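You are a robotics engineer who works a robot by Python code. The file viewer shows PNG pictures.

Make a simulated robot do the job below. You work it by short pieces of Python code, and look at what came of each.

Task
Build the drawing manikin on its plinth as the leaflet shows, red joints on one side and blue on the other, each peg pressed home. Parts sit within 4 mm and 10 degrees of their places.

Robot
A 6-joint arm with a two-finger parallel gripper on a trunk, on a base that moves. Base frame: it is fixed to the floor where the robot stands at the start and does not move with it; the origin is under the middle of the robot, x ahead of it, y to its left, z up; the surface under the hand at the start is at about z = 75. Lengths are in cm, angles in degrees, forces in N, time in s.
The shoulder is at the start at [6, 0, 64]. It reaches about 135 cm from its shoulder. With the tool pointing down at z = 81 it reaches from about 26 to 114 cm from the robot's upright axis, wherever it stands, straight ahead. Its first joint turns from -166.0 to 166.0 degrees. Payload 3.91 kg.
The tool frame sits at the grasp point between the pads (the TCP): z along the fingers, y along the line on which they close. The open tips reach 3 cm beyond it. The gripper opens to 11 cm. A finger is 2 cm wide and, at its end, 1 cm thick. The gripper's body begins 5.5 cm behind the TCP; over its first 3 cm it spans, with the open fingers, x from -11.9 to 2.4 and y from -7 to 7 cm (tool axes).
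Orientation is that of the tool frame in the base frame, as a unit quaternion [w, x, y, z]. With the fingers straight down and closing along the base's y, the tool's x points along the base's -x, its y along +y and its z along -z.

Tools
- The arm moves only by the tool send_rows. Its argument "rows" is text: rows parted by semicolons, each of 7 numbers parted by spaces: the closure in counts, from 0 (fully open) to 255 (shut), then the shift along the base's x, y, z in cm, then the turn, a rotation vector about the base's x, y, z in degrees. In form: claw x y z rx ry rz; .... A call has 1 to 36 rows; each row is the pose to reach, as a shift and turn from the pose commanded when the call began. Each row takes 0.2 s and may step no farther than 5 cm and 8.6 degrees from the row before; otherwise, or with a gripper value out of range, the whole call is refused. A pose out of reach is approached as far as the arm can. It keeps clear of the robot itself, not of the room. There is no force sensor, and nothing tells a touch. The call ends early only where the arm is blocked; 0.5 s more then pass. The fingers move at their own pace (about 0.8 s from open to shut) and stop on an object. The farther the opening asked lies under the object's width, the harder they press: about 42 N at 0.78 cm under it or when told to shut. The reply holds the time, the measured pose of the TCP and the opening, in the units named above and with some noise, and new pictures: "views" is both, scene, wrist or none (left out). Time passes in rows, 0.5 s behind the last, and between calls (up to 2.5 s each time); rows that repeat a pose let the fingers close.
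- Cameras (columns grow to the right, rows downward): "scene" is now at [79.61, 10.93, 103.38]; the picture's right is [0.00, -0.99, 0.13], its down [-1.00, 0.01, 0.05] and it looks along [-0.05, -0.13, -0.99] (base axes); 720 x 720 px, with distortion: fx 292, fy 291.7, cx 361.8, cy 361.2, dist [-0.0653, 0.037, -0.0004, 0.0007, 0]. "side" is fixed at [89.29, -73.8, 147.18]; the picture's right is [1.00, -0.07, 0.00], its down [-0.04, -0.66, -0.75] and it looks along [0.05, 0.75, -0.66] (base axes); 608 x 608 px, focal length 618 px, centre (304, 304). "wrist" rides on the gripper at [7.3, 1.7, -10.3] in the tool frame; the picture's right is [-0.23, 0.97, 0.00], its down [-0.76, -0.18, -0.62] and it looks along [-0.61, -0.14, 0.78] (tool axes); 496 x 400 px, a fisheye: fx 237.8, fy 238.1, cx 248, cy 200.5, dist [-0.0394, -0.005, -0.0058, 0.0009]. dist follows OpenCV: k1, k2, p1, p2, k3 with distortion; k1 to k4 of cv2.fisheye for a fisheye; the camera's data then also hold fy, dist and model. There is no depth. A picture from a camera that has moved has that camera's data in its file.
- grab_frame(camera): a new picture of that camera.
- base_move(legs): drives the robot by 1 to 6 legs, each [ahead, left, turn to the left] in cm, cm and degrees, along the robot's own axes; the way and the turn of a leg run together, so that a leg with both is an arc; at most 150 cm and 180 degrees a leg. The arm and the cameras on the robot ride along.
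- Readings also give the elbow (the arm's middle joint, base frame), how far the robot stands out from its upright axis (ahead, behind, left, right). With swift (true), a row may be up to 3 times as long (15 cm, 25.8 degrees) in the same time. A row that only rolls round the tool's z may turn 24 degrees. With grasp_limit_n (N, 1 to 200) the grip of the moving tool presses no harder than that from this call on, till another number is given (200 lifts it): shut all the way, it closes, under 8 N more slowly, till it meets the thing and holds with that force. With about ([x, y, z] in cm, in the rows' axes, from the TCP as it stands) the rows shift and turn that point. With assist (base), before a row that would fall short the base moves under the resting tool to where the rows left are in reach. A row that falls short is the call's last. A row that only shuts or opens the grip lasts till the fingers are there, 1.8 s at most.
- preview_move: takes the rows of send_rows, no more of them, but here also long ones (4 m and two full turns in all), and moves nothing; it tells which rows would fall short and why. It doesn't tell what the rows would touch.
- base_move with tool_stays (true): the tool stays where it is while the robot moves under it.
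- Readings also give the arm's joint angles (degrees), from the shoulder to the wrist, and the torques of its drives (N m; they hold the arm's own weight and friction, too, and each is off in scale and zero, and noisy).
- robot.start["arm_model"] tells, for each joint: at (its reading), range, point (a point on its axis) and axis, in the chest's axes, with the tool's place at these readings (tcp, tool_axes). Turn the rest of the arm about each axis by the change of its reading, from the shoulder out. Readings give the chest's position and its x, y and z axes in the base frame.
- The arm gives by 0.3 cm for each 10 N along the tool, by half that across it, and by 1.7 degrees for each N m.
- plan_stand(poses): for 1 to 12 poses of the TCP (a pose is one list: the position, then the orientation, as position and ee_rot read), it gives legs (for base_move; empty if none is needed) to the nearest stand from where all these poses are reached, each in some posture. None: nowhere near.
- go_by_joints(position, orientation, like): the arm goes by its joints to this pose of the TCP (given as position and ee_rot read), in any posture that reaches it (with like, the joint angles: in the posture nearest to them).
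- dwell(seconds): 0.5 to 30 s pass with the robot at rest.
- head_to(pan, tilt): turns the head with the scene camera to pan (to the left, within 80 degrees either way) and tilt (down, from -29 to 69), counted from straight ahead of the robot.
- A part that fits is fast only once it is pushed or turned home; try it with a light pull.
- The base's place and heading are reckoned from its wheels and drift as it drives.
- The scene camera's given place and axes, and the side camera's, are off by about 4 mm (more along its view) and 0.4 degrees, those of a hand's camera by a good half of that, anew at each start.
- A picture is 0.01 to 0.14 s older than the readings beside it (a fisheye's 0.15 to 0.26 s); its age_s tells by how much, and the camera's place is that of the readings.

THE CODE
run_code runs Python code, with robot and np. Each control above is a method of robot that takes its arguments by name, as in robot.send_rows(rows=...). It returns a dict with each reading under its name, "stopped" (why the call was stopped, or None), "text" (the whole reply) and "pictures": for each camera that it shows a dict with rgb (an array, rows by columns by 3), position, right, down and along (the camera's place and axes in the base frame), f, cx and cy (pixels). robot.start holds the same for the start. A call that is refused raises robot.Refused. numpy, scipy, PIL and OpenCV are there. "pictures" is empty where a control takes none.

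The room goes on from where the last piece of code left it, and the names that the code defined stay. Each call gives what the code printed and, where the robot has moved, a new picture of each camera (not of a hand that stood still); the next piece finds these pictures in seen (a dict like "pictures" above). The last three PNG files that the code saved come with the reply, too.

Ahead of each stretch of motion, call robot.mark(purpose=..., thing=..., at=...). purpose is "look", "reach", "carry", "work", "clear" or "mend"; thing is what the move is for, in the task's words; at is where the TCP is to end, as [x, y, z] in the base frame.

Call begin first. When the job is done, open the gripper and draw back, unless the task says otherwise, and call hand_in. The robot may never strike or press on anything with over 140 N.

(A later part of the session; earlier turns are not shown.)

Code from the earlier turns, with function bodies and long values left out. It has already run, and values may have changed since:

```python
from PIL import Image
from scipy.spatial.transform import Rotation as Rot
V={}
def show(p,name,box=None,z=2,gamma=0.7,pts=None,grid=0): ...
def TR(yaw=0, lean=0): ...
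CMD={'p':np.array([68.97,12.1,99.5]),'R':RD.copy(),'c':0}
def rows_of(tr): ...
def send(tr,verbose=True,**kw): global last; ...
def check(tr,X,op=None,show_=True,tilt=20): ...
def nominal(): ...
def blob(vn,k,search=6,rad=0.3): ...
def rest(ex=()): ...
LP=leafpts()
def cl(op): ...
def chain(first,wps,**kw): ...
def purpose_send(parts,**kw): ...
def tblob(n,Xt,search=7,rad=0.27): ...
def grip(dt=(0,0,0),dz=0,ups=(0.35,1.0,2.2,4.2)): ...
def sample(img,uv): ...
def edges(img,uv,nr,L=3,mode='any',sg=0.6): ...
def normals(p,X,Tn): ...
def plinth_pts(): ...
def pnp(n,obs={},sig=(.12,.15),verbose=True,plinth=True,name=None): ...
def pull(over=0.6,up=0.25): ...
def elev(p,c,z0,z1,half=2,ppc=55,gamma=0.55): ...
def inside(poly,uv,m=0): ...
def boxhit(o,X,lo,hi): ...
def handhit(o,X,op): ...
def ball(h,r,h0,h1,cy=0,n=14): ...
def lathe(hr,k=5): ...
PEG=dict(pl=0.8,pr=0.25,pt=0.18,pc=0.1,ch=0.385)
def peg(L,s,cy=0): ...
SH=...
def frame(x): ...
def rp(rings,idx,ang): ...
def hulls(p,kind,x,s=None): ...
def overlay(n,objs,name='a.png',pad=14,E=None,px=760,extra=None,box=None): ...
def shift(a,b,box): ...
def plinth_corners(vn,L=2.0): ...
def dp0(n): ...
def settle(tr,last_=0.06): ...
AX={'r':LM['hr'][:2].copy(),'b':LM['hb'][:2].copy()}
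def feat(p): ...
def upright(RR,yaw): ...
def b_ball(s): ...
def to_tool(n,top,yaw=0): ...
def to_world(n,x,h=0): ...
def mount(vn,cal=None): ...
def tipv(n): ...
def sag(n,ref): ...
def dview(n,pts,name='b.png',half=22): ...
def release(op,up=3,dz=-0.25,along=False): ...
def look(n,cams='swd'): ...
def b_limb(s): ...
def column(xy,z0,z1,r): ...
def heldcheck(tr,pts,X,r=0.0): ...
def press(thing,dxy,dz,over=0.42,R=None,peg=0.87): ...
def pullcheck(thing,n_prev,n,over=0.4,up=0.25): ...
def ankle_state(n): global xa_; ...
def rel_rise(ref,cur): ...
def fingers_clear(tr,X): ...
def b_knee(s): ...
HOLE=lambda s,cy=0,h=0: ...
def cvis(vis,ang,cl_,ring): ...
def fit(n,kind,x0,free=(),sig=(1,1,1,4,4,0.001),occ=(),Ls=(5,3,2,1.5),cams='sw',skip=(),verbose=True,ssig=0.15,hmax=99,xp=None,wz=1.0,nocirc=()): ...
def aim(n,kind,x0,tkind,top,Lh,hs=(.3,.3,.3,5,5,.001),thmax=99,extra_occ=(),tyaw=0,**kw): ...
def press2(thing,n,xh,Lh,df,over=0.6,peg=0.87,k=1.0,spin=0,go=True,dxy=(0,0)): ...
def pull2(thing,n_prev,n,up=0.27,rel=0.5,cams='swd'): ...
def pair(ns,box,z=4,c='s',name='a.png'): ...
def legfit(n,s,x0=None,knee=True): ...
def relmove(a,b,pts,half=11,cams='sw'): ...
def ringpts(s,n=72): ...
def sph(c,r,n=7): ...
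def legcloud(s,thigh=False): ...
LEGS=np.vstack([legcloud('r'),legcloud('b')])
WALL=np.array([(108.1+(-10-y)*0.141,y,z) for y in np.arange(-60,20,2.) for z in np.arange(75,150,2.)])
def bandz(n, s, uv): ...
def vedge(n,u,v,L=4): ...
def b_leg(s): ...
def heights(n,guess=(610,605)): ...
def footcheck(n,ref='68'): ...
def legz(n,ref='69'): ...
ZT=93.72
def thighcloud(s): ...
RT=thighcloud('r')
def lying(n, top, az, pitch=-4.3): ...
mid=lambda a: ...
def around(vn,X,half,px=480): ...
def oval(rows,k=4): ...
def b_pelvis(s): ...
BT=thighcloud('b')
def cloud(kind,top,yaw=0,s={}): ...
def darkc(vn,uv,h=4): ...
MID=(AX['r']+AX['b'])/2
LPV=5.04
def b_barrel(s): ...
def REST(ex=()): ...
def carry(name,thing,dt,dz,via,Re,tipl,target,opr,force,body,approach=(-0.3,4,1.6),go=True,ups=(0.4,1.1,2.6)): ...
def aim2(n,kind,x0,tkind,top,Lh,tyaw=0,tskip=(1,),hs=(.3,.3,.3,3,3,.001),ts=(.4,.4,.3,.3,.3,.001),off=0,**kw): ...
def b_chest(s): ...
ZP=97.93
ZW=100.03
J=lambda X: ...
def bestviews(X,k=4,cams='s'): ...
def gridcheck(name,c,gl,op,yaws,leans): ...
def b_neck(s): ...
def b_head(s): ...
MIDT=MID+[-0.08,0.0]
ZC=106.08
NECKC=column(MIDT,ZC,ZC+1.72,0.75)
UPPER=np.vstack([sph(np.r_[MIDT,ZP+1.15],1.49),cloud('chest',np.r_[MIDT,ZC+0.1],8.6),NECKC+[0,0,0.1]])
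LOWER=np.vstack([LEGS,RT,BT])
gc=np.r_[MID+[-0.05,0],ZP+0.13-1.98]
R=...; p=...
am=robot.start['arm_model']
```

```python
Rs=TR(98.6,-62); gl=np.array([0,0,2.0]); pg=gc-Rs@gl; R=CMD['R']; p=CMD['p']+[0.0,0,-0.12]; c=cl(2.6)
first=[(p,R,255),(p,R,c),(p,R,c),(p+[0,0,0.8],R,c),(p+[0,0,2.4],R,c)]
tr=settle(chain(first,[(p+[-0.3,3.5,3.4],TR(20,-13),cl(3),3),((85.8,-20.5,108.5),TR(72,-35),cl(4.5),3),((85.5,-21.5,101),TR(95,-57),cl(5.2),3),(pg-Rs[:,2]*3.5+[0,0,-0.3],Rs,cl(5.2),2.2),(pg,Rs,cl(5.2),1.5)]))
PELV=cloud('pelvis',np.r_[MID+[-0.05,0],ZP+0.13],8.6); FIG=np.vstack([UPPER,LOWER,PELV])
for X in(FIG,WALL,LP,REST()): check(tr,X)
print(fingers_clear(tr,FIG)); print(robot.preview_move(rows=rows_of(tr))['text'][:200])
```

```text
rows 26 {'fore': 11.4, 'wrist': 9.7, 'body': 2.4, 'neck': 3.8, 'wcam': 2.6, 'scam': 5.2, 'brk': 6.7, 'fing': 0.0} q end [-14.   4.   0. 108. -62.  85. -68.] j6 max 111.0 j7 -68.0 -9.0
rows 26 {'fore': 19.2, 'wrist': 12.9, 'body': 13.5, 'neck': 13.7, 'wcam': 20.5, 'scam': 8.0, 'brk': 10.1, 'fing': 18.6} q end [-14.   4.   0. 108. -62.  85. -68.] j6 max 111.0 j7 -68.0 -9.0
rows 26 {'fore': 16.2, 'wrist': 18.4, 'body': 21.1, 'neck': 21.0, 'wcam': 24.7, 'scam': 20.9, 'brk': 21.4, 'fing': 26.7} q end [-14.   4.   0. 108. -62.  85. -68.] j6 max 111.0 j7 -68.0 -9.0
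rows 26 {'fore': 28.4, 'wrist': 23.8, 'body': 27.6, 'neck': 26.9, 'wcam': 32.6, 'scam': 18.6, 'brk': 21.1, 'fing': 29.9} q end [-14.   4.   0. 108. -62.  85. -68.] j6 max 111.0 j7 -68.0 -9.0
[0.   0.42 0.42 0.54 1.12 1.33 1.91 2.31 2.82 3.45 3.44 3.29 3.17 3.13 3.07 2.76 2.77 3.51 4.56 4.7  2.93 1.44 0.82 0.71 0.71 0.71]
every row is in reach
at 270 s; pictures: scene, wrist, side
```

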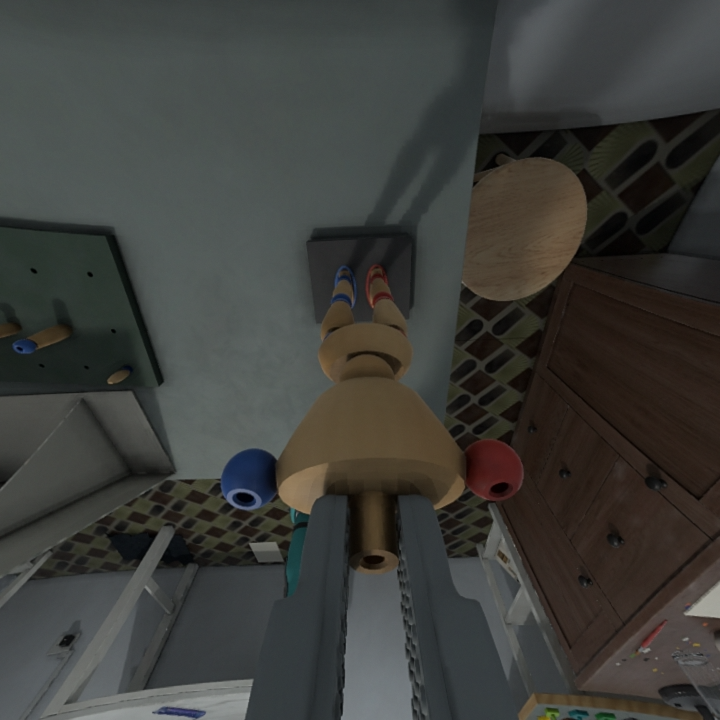

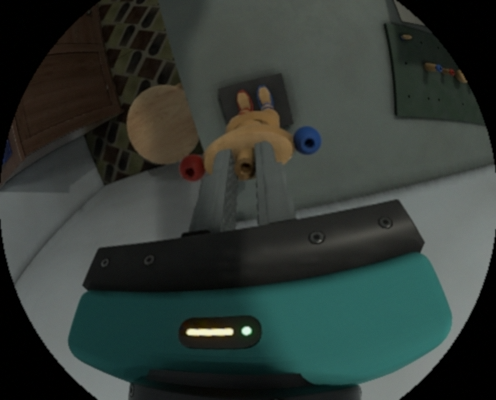

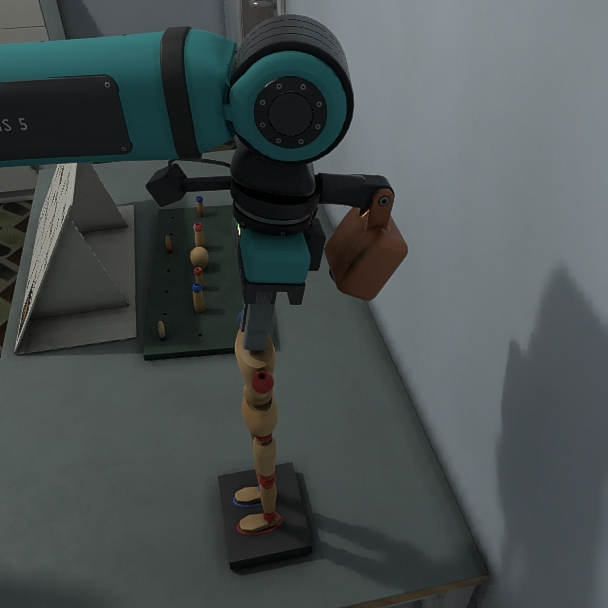

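```python
r=purpose_send([(('mend','pelvis'),tr)]); look('96'); legz('96','92')
xp,_,E=fit('96','pelvis',to_tool('96',np.r_[MID+[-0.05,0],ZP+0.1],8.6),sig=(.4,.4,.4,3,3,2),skip=(3,4),Ls=(7,4,2,1.5),nocirc=(0,1),occ=[('chest',to_tool('96',np.r_[MIDT,ZC+0.1],8.6)),('waist',to_tool('96',np.r_[MIDT,ZW+0.1]))]); w,Rw=to_world('96',xp); print(w,Rw[:,2],frame(xp)[0]+1.98*frame(xp)[1][:,2])
xc,_,E=fit('96','chest',to_tool('96',np.r_[MIDT,ZC+0.1],8.6),sig=(.6,.6,.4,3,3,2),skip=(3,),Ls=(9,5,3,2,1.5),cams='w'); w,Rw=to_world('96',xc); print(w,Rw[:,2])
pair(['92','96'],(228,310,298,500),5.5,c='d',name='b.png'); show(V['s96'],'a.png',(270,100,480,640),2.2,0.55,grid=20)
```

```text
t 275.7 pos [86.72, -29.66, 97.1] err [-0.059  0.118  0.081] rot err [ 0.173  0.52  -0.197] open 5.17 tq [-1.07, -25.87, -0.11, -20.21, -1.03, 0.41, 0.32] stopped None
side shifts vs 92 ('btoe', array([ 0.32, -0.09], dtype=float32)) ('rtoe', array([-0.06,  0.18], dtype=float32))
pelvis 96 [  1.787  -0.005   1.217   0.274 -58.508  90.521] sd [0.01 0.   0.01 0.17 0.24] {} sp0:93/0.18 sp1:2/0.17 sp2:8/0.07 wp0:38/0.52 wp2:10/1.06
[ 87.005 -31.572  98.096] [ 0.004 -0.055 -0.999] [ 0.099 -0.013  2.251]
chest 96 [  8.728   0.074  -2.79    0.481 -60.025  89.863] sd [0.01 0.01 0.01 0.22 0.14] {} wp0:67/0.18 wp2:51/0.09 wc1:11/0.09
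[ 86.954 -31.348 106.108] [ 0.003 -0.028 -1.   ]
at 276 s; pictures: scene, wrist, side, b.png, a.png
```

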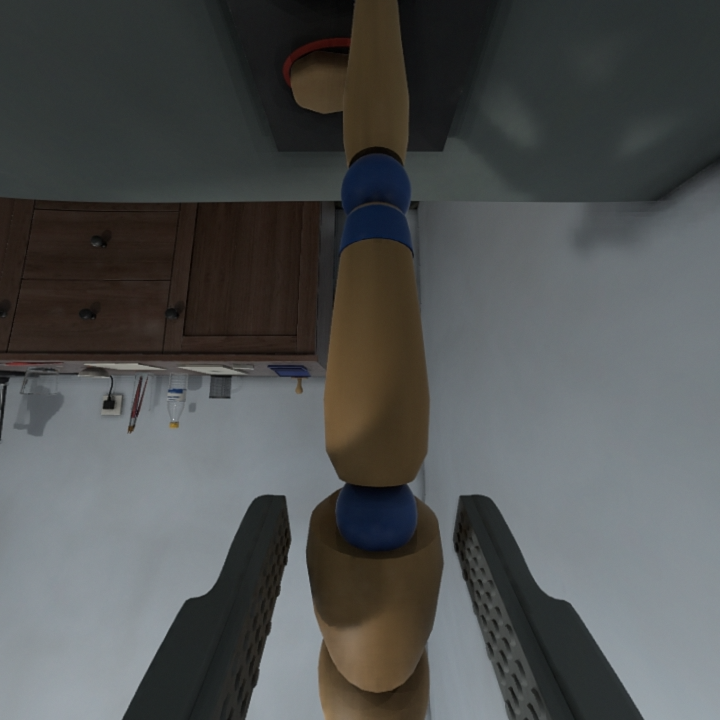

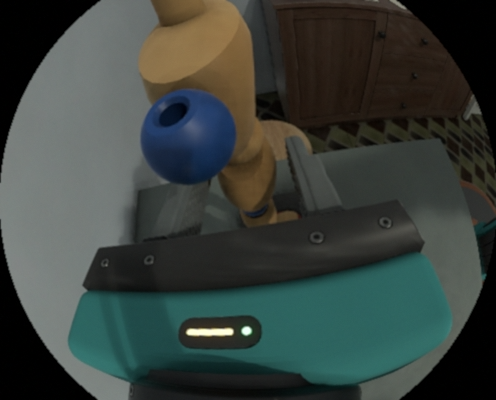

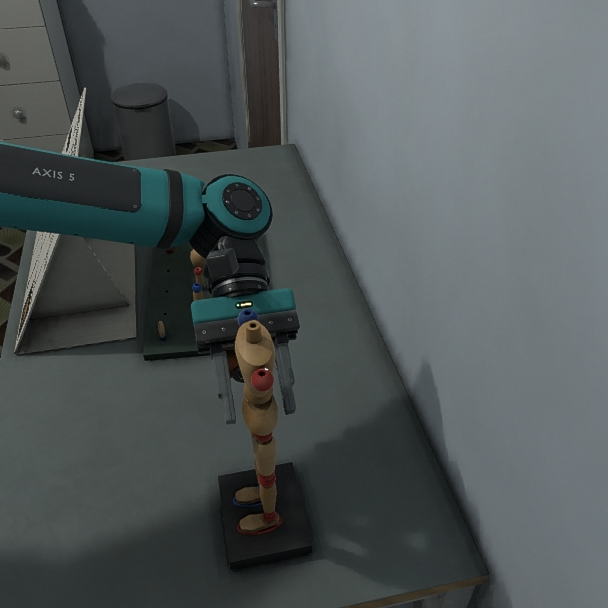

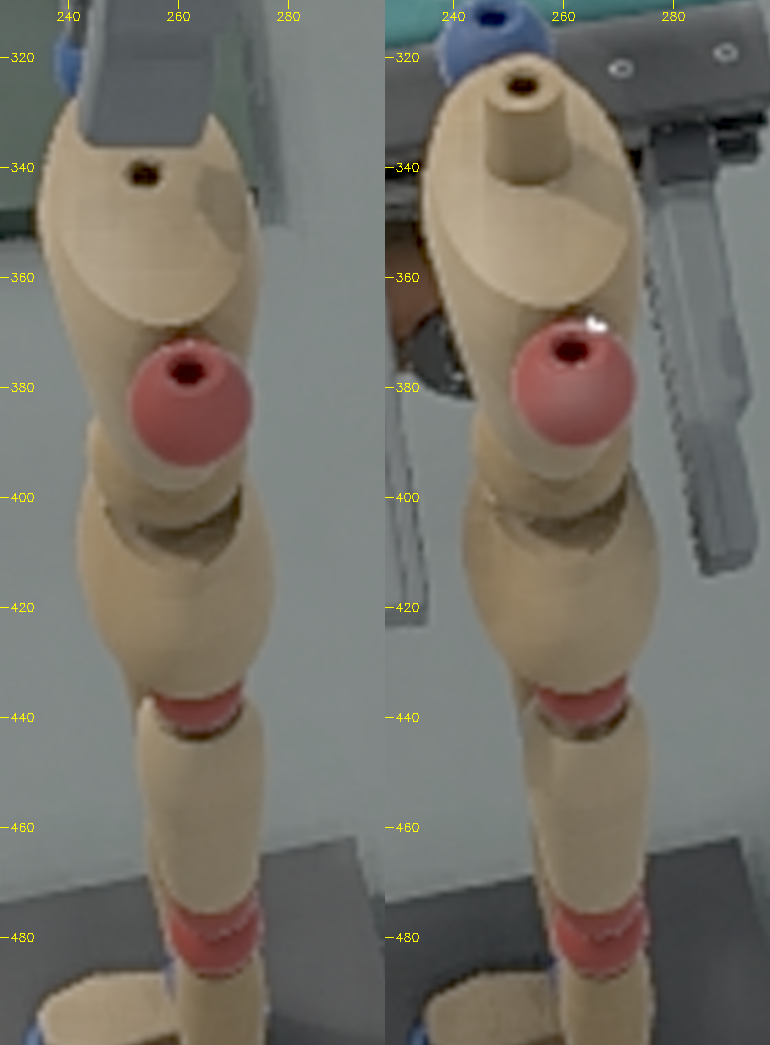

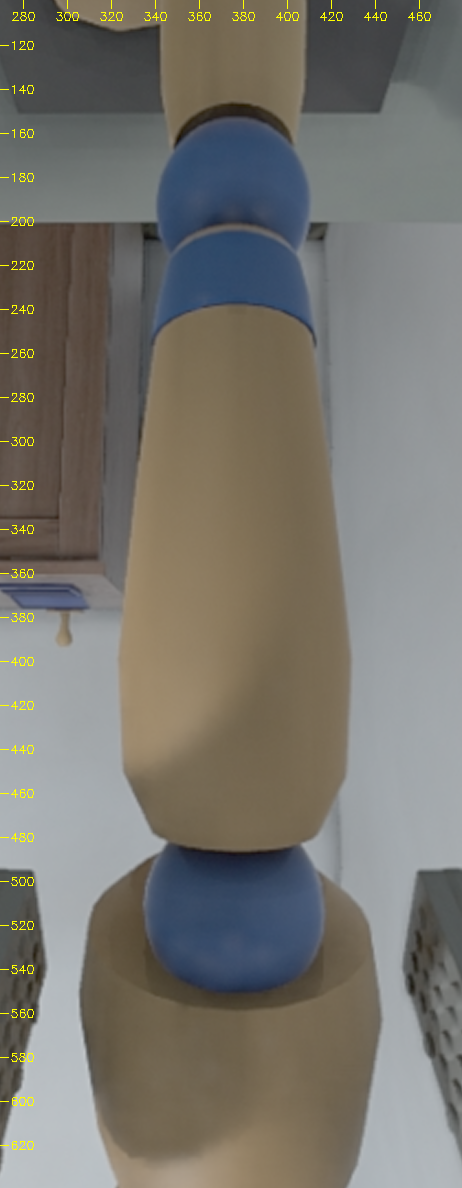

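```python
g,up=grip(dt=(0.03,-0.01,0.2),ups=(0.3,0.8,1.3,1.35))
r=purpose_send([(('mend','pelvis'),g+up)],grasp_limit_n=28); look('97'); legz('97','96')
def b_torso(s):
    P=SH['pelvis'][1]; pcs,_=b_pelvis({**PEG,**P}); C=SH['chest'][1]; pc,cc=b_chest({**PEG,**C}); o=s['o']; up_=lambda rings:[(a,b,h-o,c,d) for a,b,h,c,d in rings]
    return pcs+[ball(-1.05,1.485,-2.1,0)]+[up_(x) for x in pc[:3]]+[lathe([(-o-1.7,.68),(-o,.77)],4)],[(up_([cc[1][0]])[0],'near','w'),(up_([cc[3][0]])[0],'all','w')]
SH['torso']=(b_torso,dict(o=8.1))
x0=to_tool('97',np.r_[MID+[-0.08,0.05],ZP+0.13+1.35],8.6); xt,s_,E=fit('97','torso',x0,free=('o',),sig=(.4,.4,.4,3,3,2),Ls=(9,5,3,2,1.5),ssig=0.05,occ=[('thigh',to_tool('97',np.r_[AX['b'],ZT]))])
tip,Rw=to_world('97',xt,LPV); print('axis',Rw[:,2],'yaw',np.degrees(np.arctan2(-Rw[0,1],Rw[1,1])))
xb,_,E=fit('97','thigh',to_tool('97',np.r_[AX['b'],ZT]),sig=(.4,.4,.3,.5,.5,.001),occ=[('torso',xt)],skip=(1,),Ls=(7,4,2,1.5),nocirc=(0,1)); hb=to_world('97',xb)[0]
print('blue tip',tip+Rw[:,1]*1.895,'hole',hb,'diff',tip+Rw[:,1]*1.895-hb)
overlay('97',[('torso',xt,s_),('thigh',xb)],box=[xb[:3]+[-2,2.5,2],xb[:3]+[-2,-2.5,2],xt[:3]+[2,0,-1],xt[:3]+[5,3,-7]]); pair(['96','97'],(228,300,298,500),5.5,c='d',name='b.png')
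```

```text
t 278.7 pos [86.85, -29.8, 98.38] err [0.032 0.165 0.078] rot err [ 0.421  0.176 -0.173] open 3.57 tq [-0.42, -26.31, -0.09, -20.34, -1.36, 0.46, 0.39] stopped None
side shifts vs 96 ('btoe', array([-0.04, -0.03], dtype=float32)) ('rtoe', array([0.01, 0.03], dtype=float32))
torso 97 [  1.585   0.02    0.979   0.953 -59.694  90.373] sd [0.01 0.   0.   0.03 0.04] {'o': 8.137} sp0:72/0.33 sp1:32/0.09 sp2:6/1.23 sp3:42/0.63 sp4:15/0.15 sp5:28/0.50 wp0:26/0.30 wp5:8/0.36 wp6:54/0.36 wp8:45/0.19 wp9:5/0.57 wc0:10/0.16 wc1:30/0.32
axis [ 0.017 -0.031 -0.999] yaw 8.528571104123756
thigh 97 [ -4.047   0.009   2.131   0.011 -61.605  98.51 ] sd [0.   0.   0.01 0.07 0.13] {} sp0:189/0.16 sc2:14/0.14 wp0:12/0.26
blue tip [ 86.783 -29.785  94.176] hole [ 86.736 -29.854  93.774] diff [0.047 0.07  0.402]
at 279 s; pictures: scene, wrist, side, a.png, b.png
```

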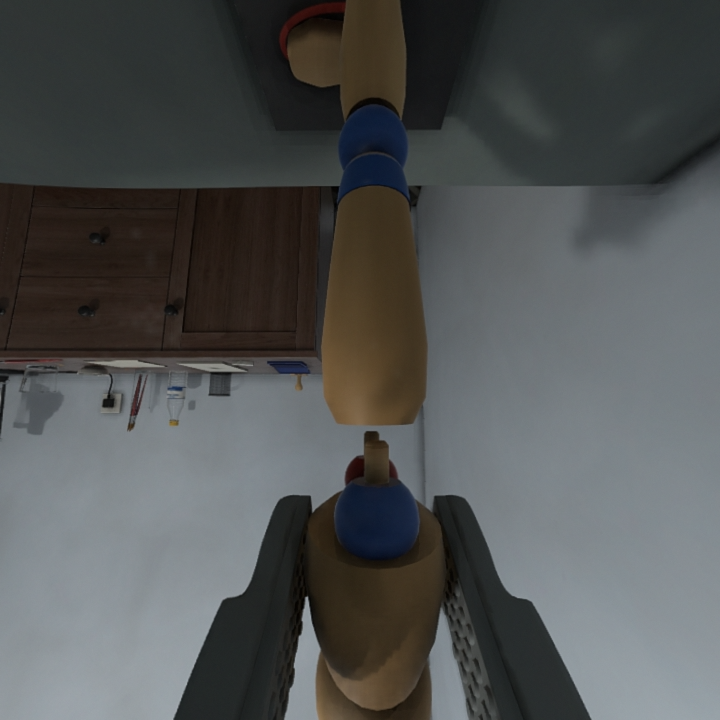

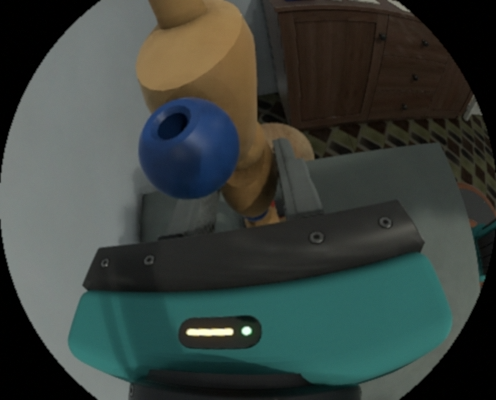

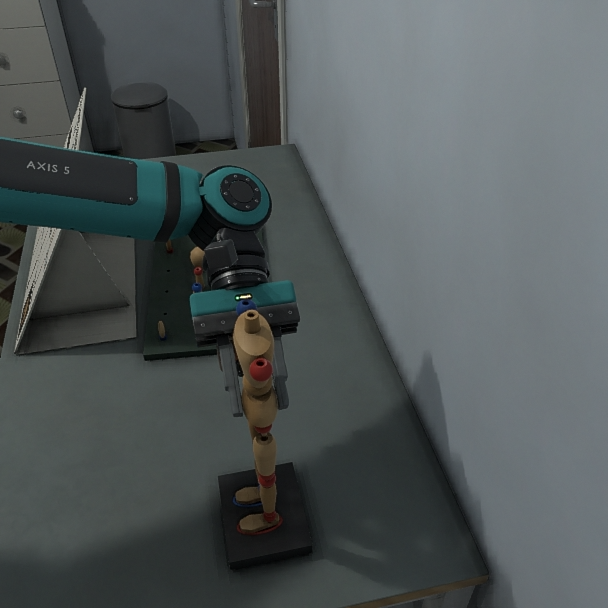

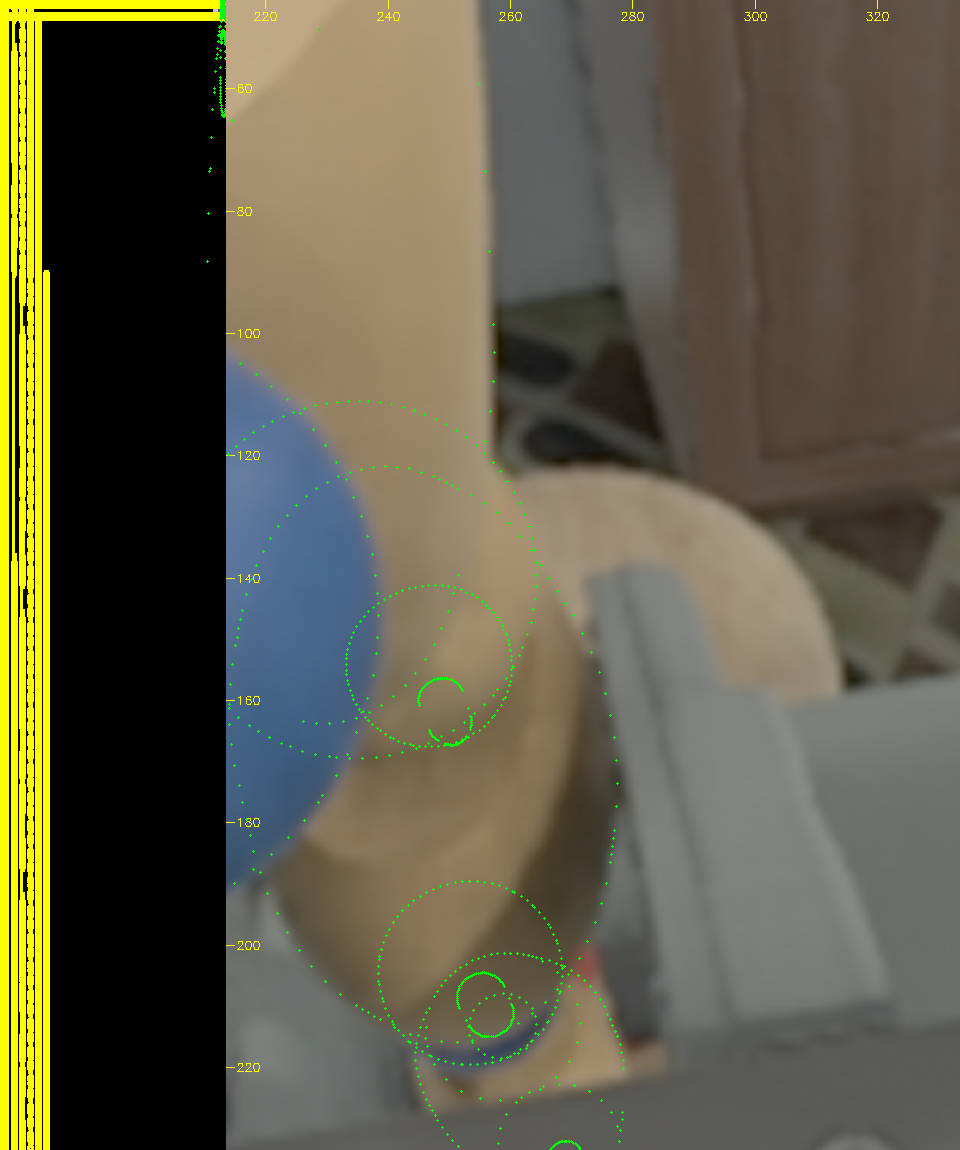

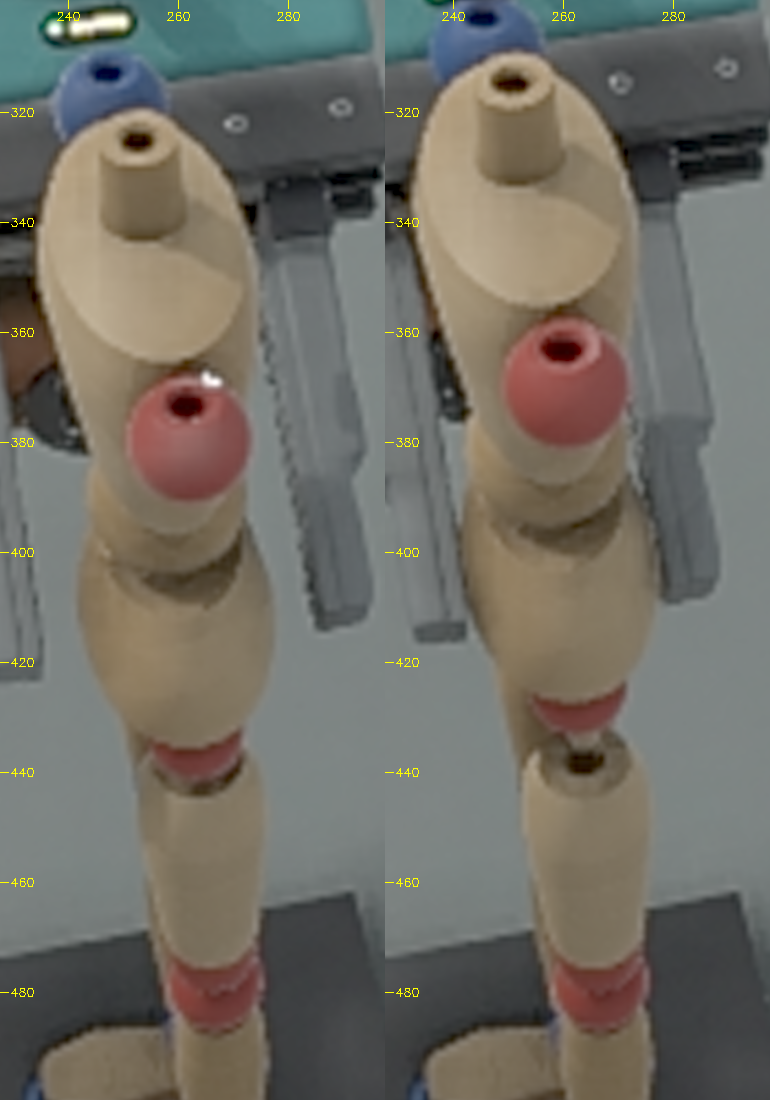

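```python
import inspect
Xh=np.r_[MID[:2],94.5]
Image.fromarray(np.hstack([around('s97',Xh,4,560),around('w97',Xh,4,560),around('d97',np.r_[MID[:2],95],16,560)])).save('a.png')
Image.fromarray(np.hstack([show(V['s97'],None,z=1),np.pad(show(V['w97'],None,z=1.5),((0,120),(0,0),(0,0)))])).save('b.png')
```

```text
at 279 s; pictures: a.png, b.png
```

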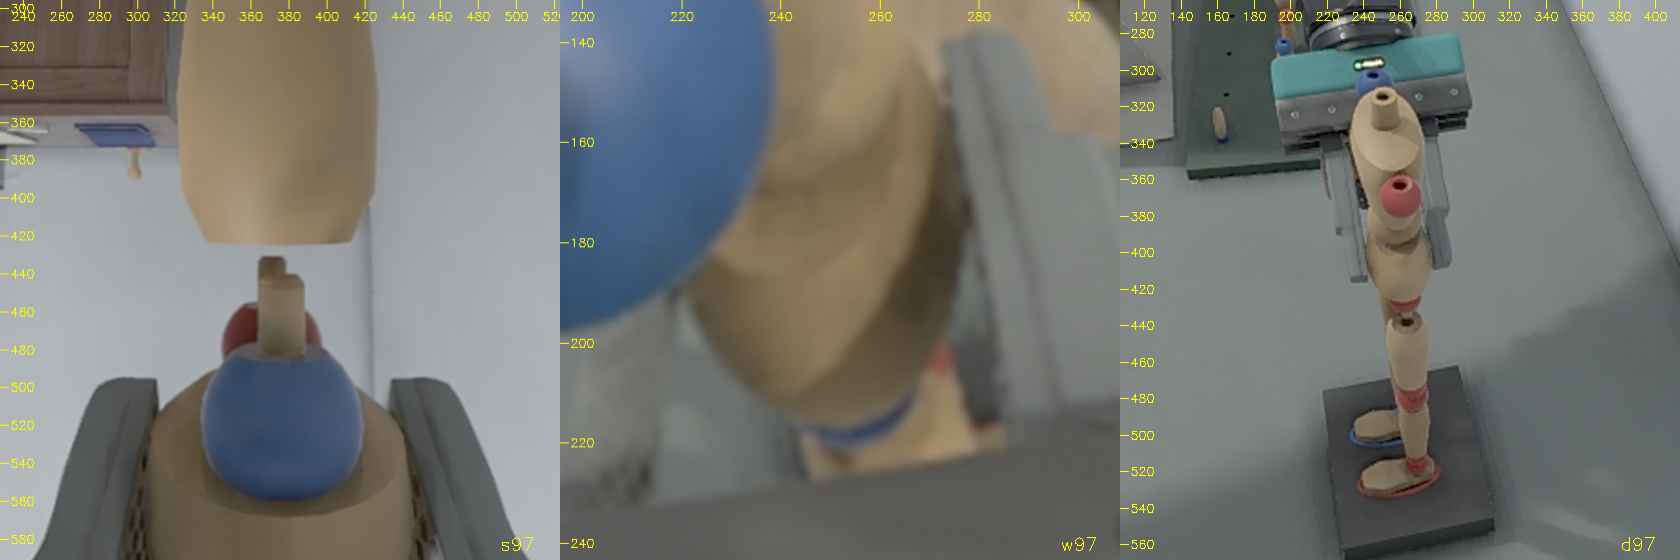

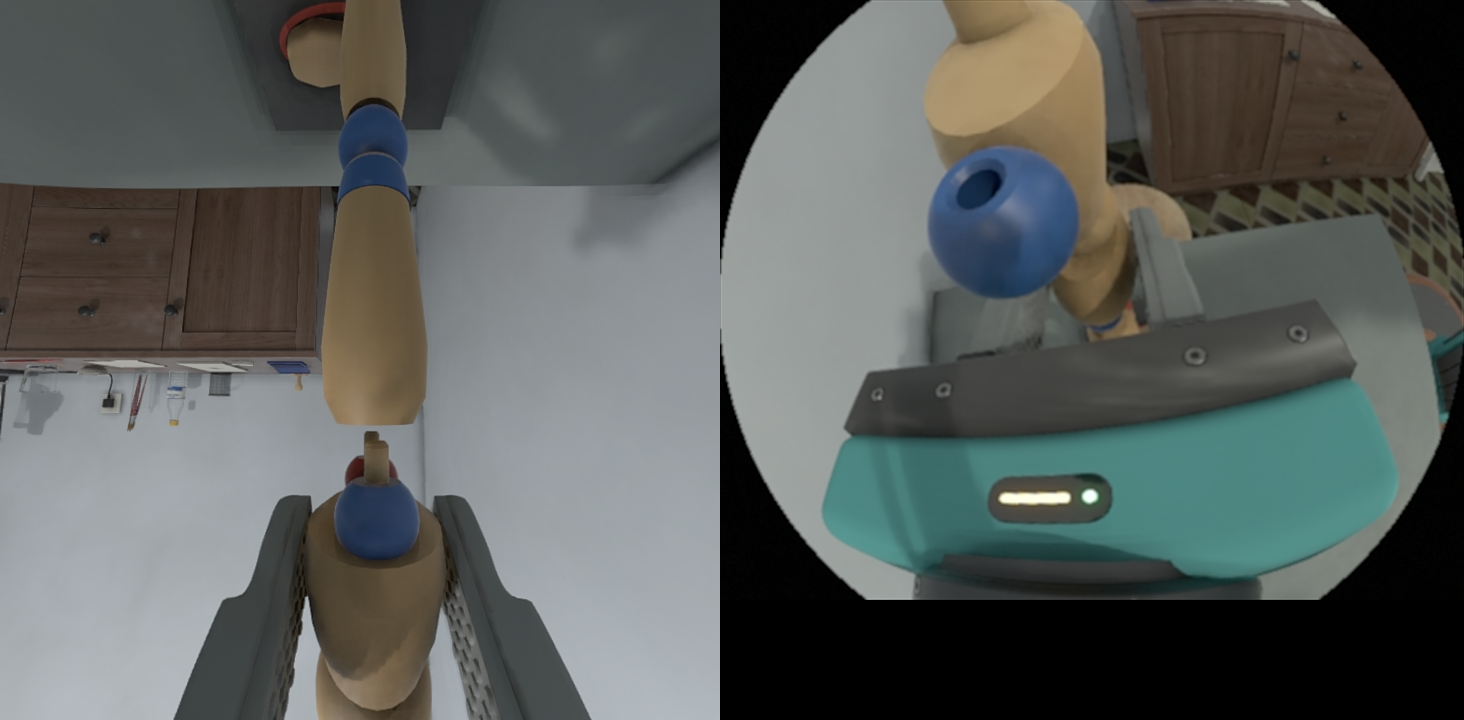

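```python
tr=press2('pelvis','97',xt,LPV,np.array([0.047,0.07,0.46]),over=0.92,k=0.9,go=False)
p1,R1,_=tr[0]; p1=p1+[0,0,0.0]
print(p1-CMD['p'], np.degrees(Rot.from_matrix(R1@CMD['R'].T).as_rotvec()))
robot.mark(purpose='mend',thing='pelvis',at=[float(x) for x in p1.round(1)])
Rm=Rot.from_rotvec(Rot.from_matrix(R1@CMD['R'].T).as_rotvec()*0.75).as_matrix()@CMD['R']
r=send([(CMD['p']+(p1-CMD['p'])*0.75,Rm,255),(p1,R1,255)])
look('98')
print(SH['torso'][1]); 
xt2,_,E=fit('98','torso',xt,sig=(.2,.2,.2,2,2,1),cams='sw')
xb2,_,E=fit('98','thigh',to_tool('98',np.r_[AX['b'][:2],93.75],0),sig=(.4,.4,.3,.3,.3,.001),Ls=(7,4,2,1.5),cams='s',skip=(1,))
tw,Rw=to_world('98',xt2,LPV); hw,_=to_world('98',xb2)
print('axis',Rw[:,2],'y',Rw[:,1],'tips',tw+Rw[:,1]*1.9,tw-Rw[:,1]*1.9,'hole',hw)
overlay('98',[('torso',xt2),('thigh',xb2)])
```

```text
[ 0.015 -0.187 -0.052] [ 1.623  0.86  -0.   ]
t 279.6 pos [86.83, -30.02, 98.25] err [-0.003  0.132  0.001] rot err [ 0.18   0.23  -0.081] open 3.57 tq [-0.48, -26.63, 0.12, -20.73, -1.23, 0.4, 0.31] stopped None
{'o': 8.1}
torso 98 [  1.604   0.021   0.981   0.904 -59.744  90.503] sd [0.01 0.   0.   0.03 0.04] {} sp0:78/0.35 sp1:34/0.27 sp2:7/0.91 sp3:42/0.94 sp4:15/0.43 sp5:28/0.43 wp0:25/0.46 wp2:3/0.96 wp5:8/0.64 wp6:53/0.38 wp8:42/0.23 wp9:5/0.47 wc0:10/0.34 wc1:30/0.35
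thigh 98 [ -4.088  -0.006   1.902   0.854 -60.22   98.949] sd [0.   0.   0.01 0.06 0.14] {} sp0:188/0.14 sc2:14/0.18
axis [ 0.001 -0.005 -1.   ] y [-0.147  0.989 -0.006] tips [ 86.822 -29.945  94.052] [ 87.379 -33.704  94.073] hole [ 86.751 -29.783  93.71 ]
at 280 s; pictures: scene, wrist, side, a.png
```

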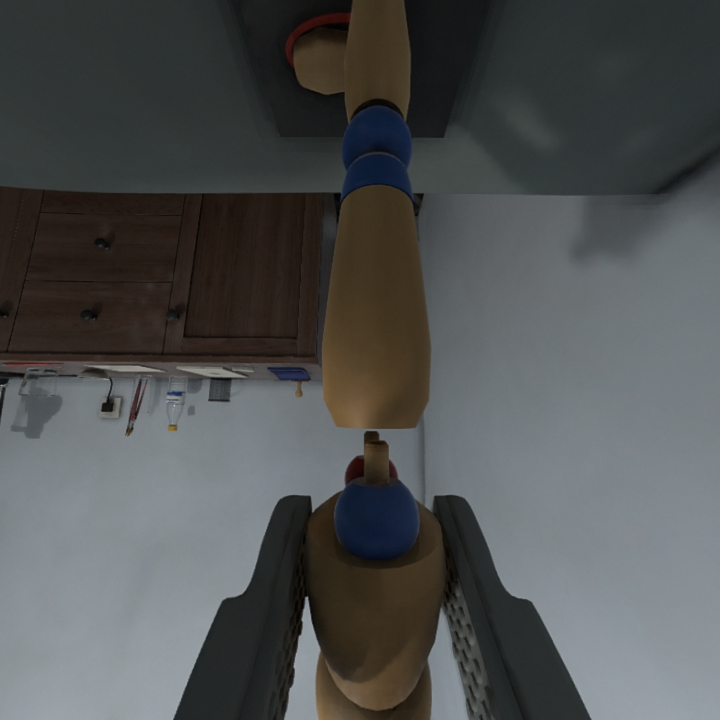

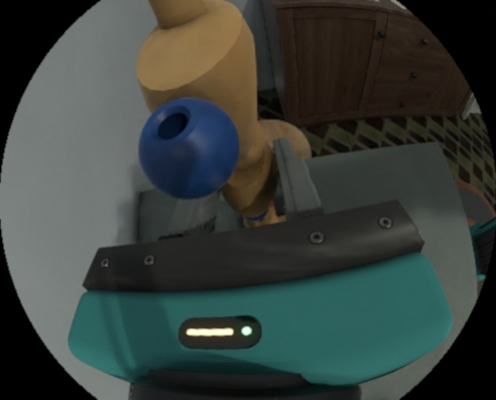

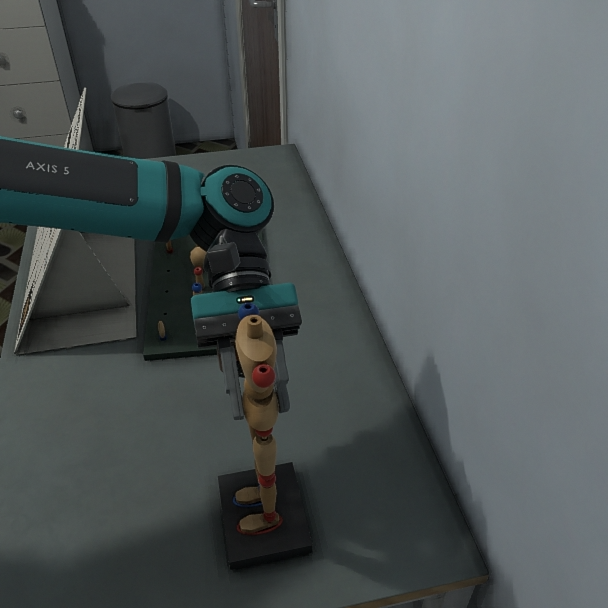

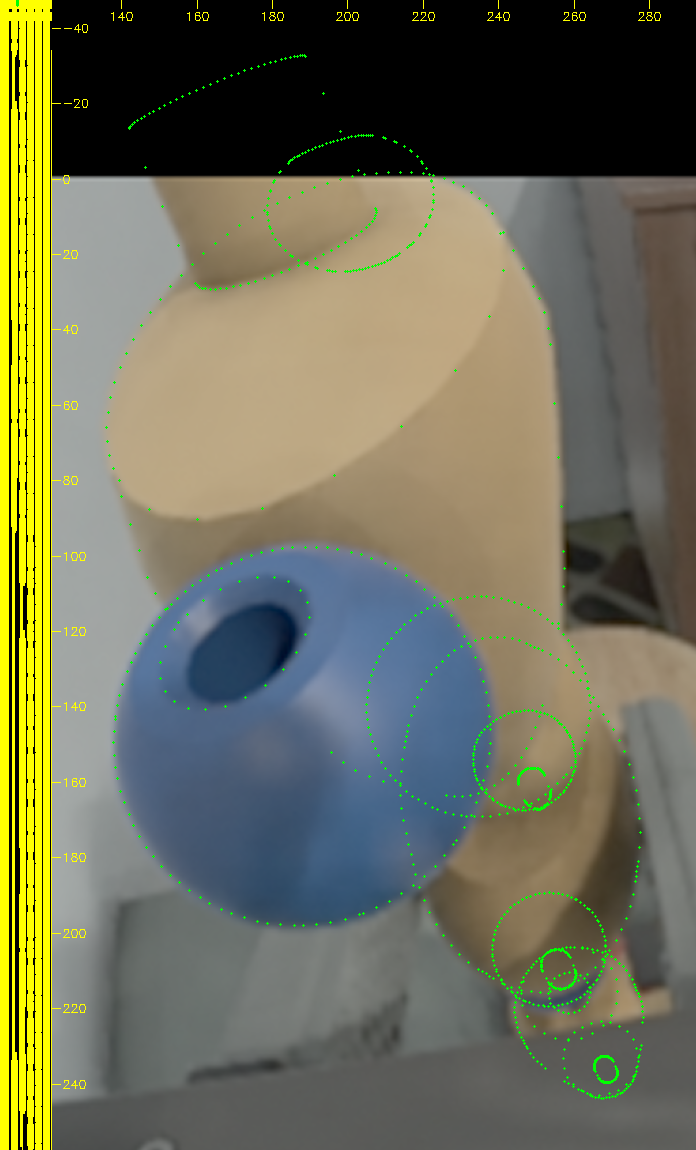

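```python
for n in ['94','95','96','97','98']:
    if 's'+n not in V: continue
    print('---',n,V['s'+n]['tcp'],V['s'+n]['cmd']['p'],V['s'+n]['open'])
    try:
        x0=xt if n in('96','97','98') else to_tool(n,np.r_[MIDT[:2],ZP+0.1],8.6)
        a,_,E=fit(n,'torso',x0,sig=(.3,.3,.3,2,2,1),cams='sw',verbose=False)
        b,_,E=fit(n,'thigh',to_tool(n,np.r_[AX['b'][:2],93.75],0),sig=(.4,.4,.3,.3,.3,.001),Ls=(7,4,2,1.5),cams='s',skip=(1,),verbose=False)
        tw,Rw=to_world(n,a,LPV); hw,Rh=to_world(n,b)
        print(a,b); print('axis',Rw[:,2],'thigh axis',Rh[:,2],'blue tip-hole',tw+Rw[:,1]*1.9-hw,'hole',hw)
    except Exception as e: print(e)
Image.fromarray(np.hstack([show(V['d'+n],None,(246,415,280,455),12,0.55,grid=10) for n in ['95','96','97','98'] if 'd'+n in V])).save('a.png')
Image.fromarray(np.hstack([show(V['s'+n],None,(310,380,440,580),3.2,0.55,grid=20) for n in ['95','96','97','98'] if 's'+n in V])).save('b.png')
```

```text
--- 94 [ 87.38 -31.42 109.46] [ 87.338 -31.214 109.51 ] 1.39
[ -1.655   0.069  11.291  -0.514 -10.224  -2.618] [ -2.127   2.057  16.047   0.006 -15.916   6.152]
axis [ 0.004 -0.012 -1.   ] thigh axis [ 0.103 -0.01  -0.995] blue tip-hole [ 0.298 -0.018 -0.257] hole [ 86.404 -29.656  93.237]
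--- 95 [ 87.37 -31.45 109.71] [ 87.368 -31.434 109.64 ] 1.39
[ -1.656   0.12   11.29   -0.874 -10.225  -2.611] [ -2.137   2.168  15.816  -0.521 -16.539   6.181]
axis [ 0.004 -0.004 -1.   ] thigh axis [ 0.114  0.002 -0.994] blue tip-hole [ 0.255 -0.055 -0.469] hole [ 86.484 -29.717  93.653]
--- 96 [ 86.72 -29.66  97.1 ] [ 86.779 -29.778  97.019] 5.17
[  1.741  -0.003   1.254   0.723 -59.846  89.923] [ -2.834  -0.038   1.719   0.295 -61.821  98.7  ]
axis [ 0.007 -0.03  -1.   ] thigh axis [-0.004  0.003 -1.   ] blue tip-hole [ 0.    -0.022 -0.85 ] hole [ 86.748 -29.837  93.792]
--- 97 [ 86.85 -29.8   98.38] [ 86.818 -29.965  98.302] 3.57
[  1.604   0.02    0.983   0.906 -59.74   90.509] [ -4.047   0.009   2.132   0.018 -61.612  98.51 ]
axis [ 0.016 -0.031 -0.999] thigh axis [-0.002 -0.    -1.   ] blue tip-hole [0.049 0.067 0.419] hole [ 86.736 -29.855  93.774]
--- 98 [ 86.83 -30.02  98.25] [ 86.833 -30.152  98.249] 3.57
[  1.604   0.021   0.981   0.904 -59.744  90.503] [ -4.088  -0.006   1.902   0.854 -60.22   98.949]
axis [ 0.001 -0.005 -1.   ] thigh axis [-0.001  0.003 -1.   ] blue tip-hole [ 0.07  -0.162  0.342] hole [ 86.751 -29.783  93.71 ]
at 280 s; pictures: a.png, b.png
```

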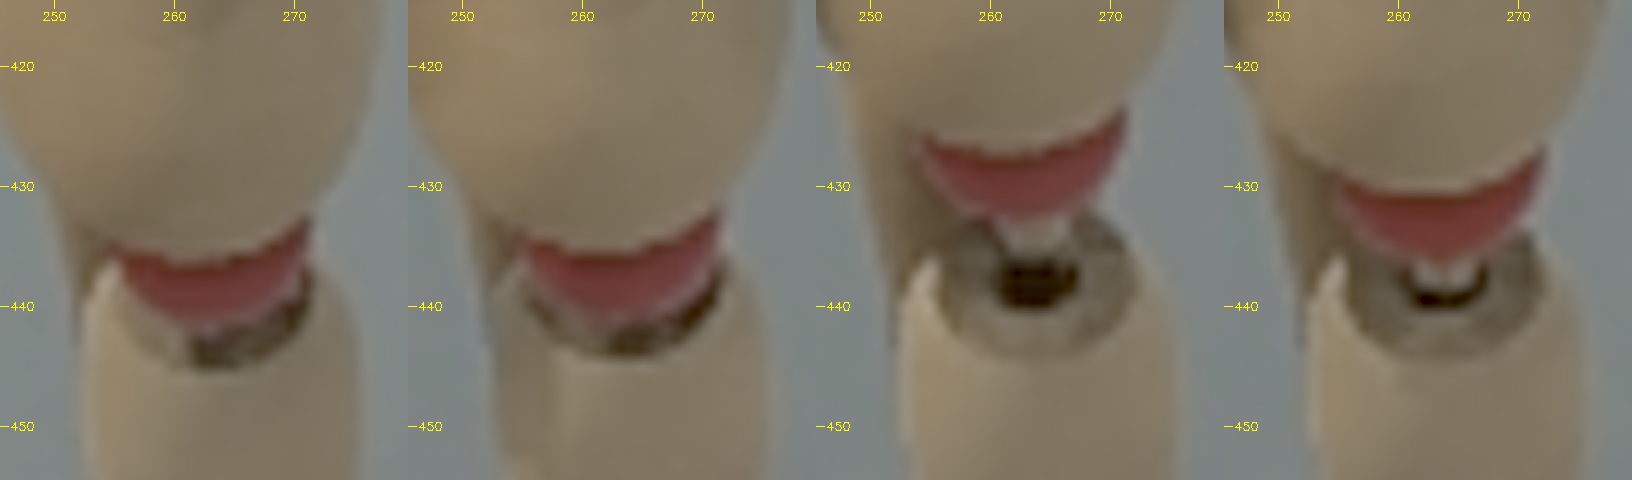

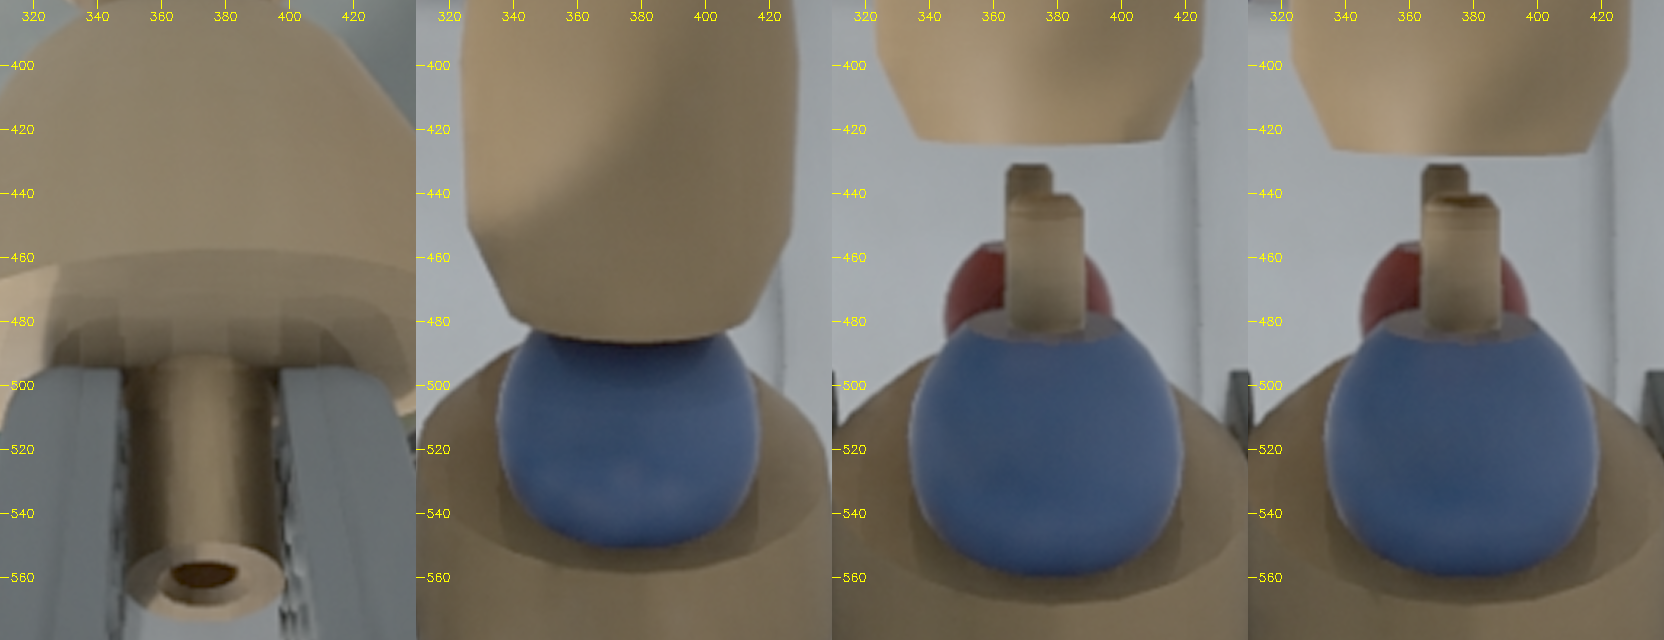

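```python
def hips(n):
    a,_,E=fit(n,'torso',xt,sig=(.3,.3,.3,2,2,1),cams='sw',verbose=False)
    b,_,E=fit(n,'thigh',to_tool(n,np.r_[AX['b'][:2],93.75],0),sig=(.4,.4,.3,.3,.3,.001),Ls=(7,4,2,1.5),cams='s',skip=(1,),verbose=False)
    tw,Rw=to_world(n,a,LPV); hw,Rh=to_world(n,b); d=tw+Rw[:,1]*1.9-hw
    print(a,b); print('axis',Rw[:,2],'lat',Rw[:,1],'thigh axis',Rh[:,2],'blue tip-hole',d,'hole',hw); return a,b,d
p=CMD['p']+[-0.06,0.11,-0.17]
robot.mark(purpose='mend',thing='pelvis',at=[float(x) for x in p.round(1)])
r=send([(p+[0,0,0.05],CMD['R'],255),(p,CMD['R'],255)]); look('99'); a,b,d=hips('99')
Image.fromarray(np.hstack([show(V['d'+n],None,(246,415,280,455),12,0.55,grid=10) for n in ['98','99']]+[show(V['s99'],None,(310,380,440,500),4,0.55,grid=20)])).save('a.png')
```

```text
t 280.1 pos [86.72, -30.03, 98.11] err [-0.053  0.012  0.031] rot err [ 0.18   0.23  -0.081] open 3.57 tq [-0.93, -26.95, -0.09, -20.58, -1.24, 0.41, 0.36] stopped None
[  1.625   0.021   0.979   0.914 -59.602  90.441] [ -3.908  -0.103   1.927   0.843 -60.197  98.954]
axis [ 0.001 -0.009 -1.   ] lat [-0.148  0.989 -0.009] thigh axis [-0.002  0.001 -1.   ] blue tip-hole [-0.042 -0.087  0.214] hole [ 86.777 -29.818  93.733]
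at 280 s; pictures: scene, wrist, side, a.png
```

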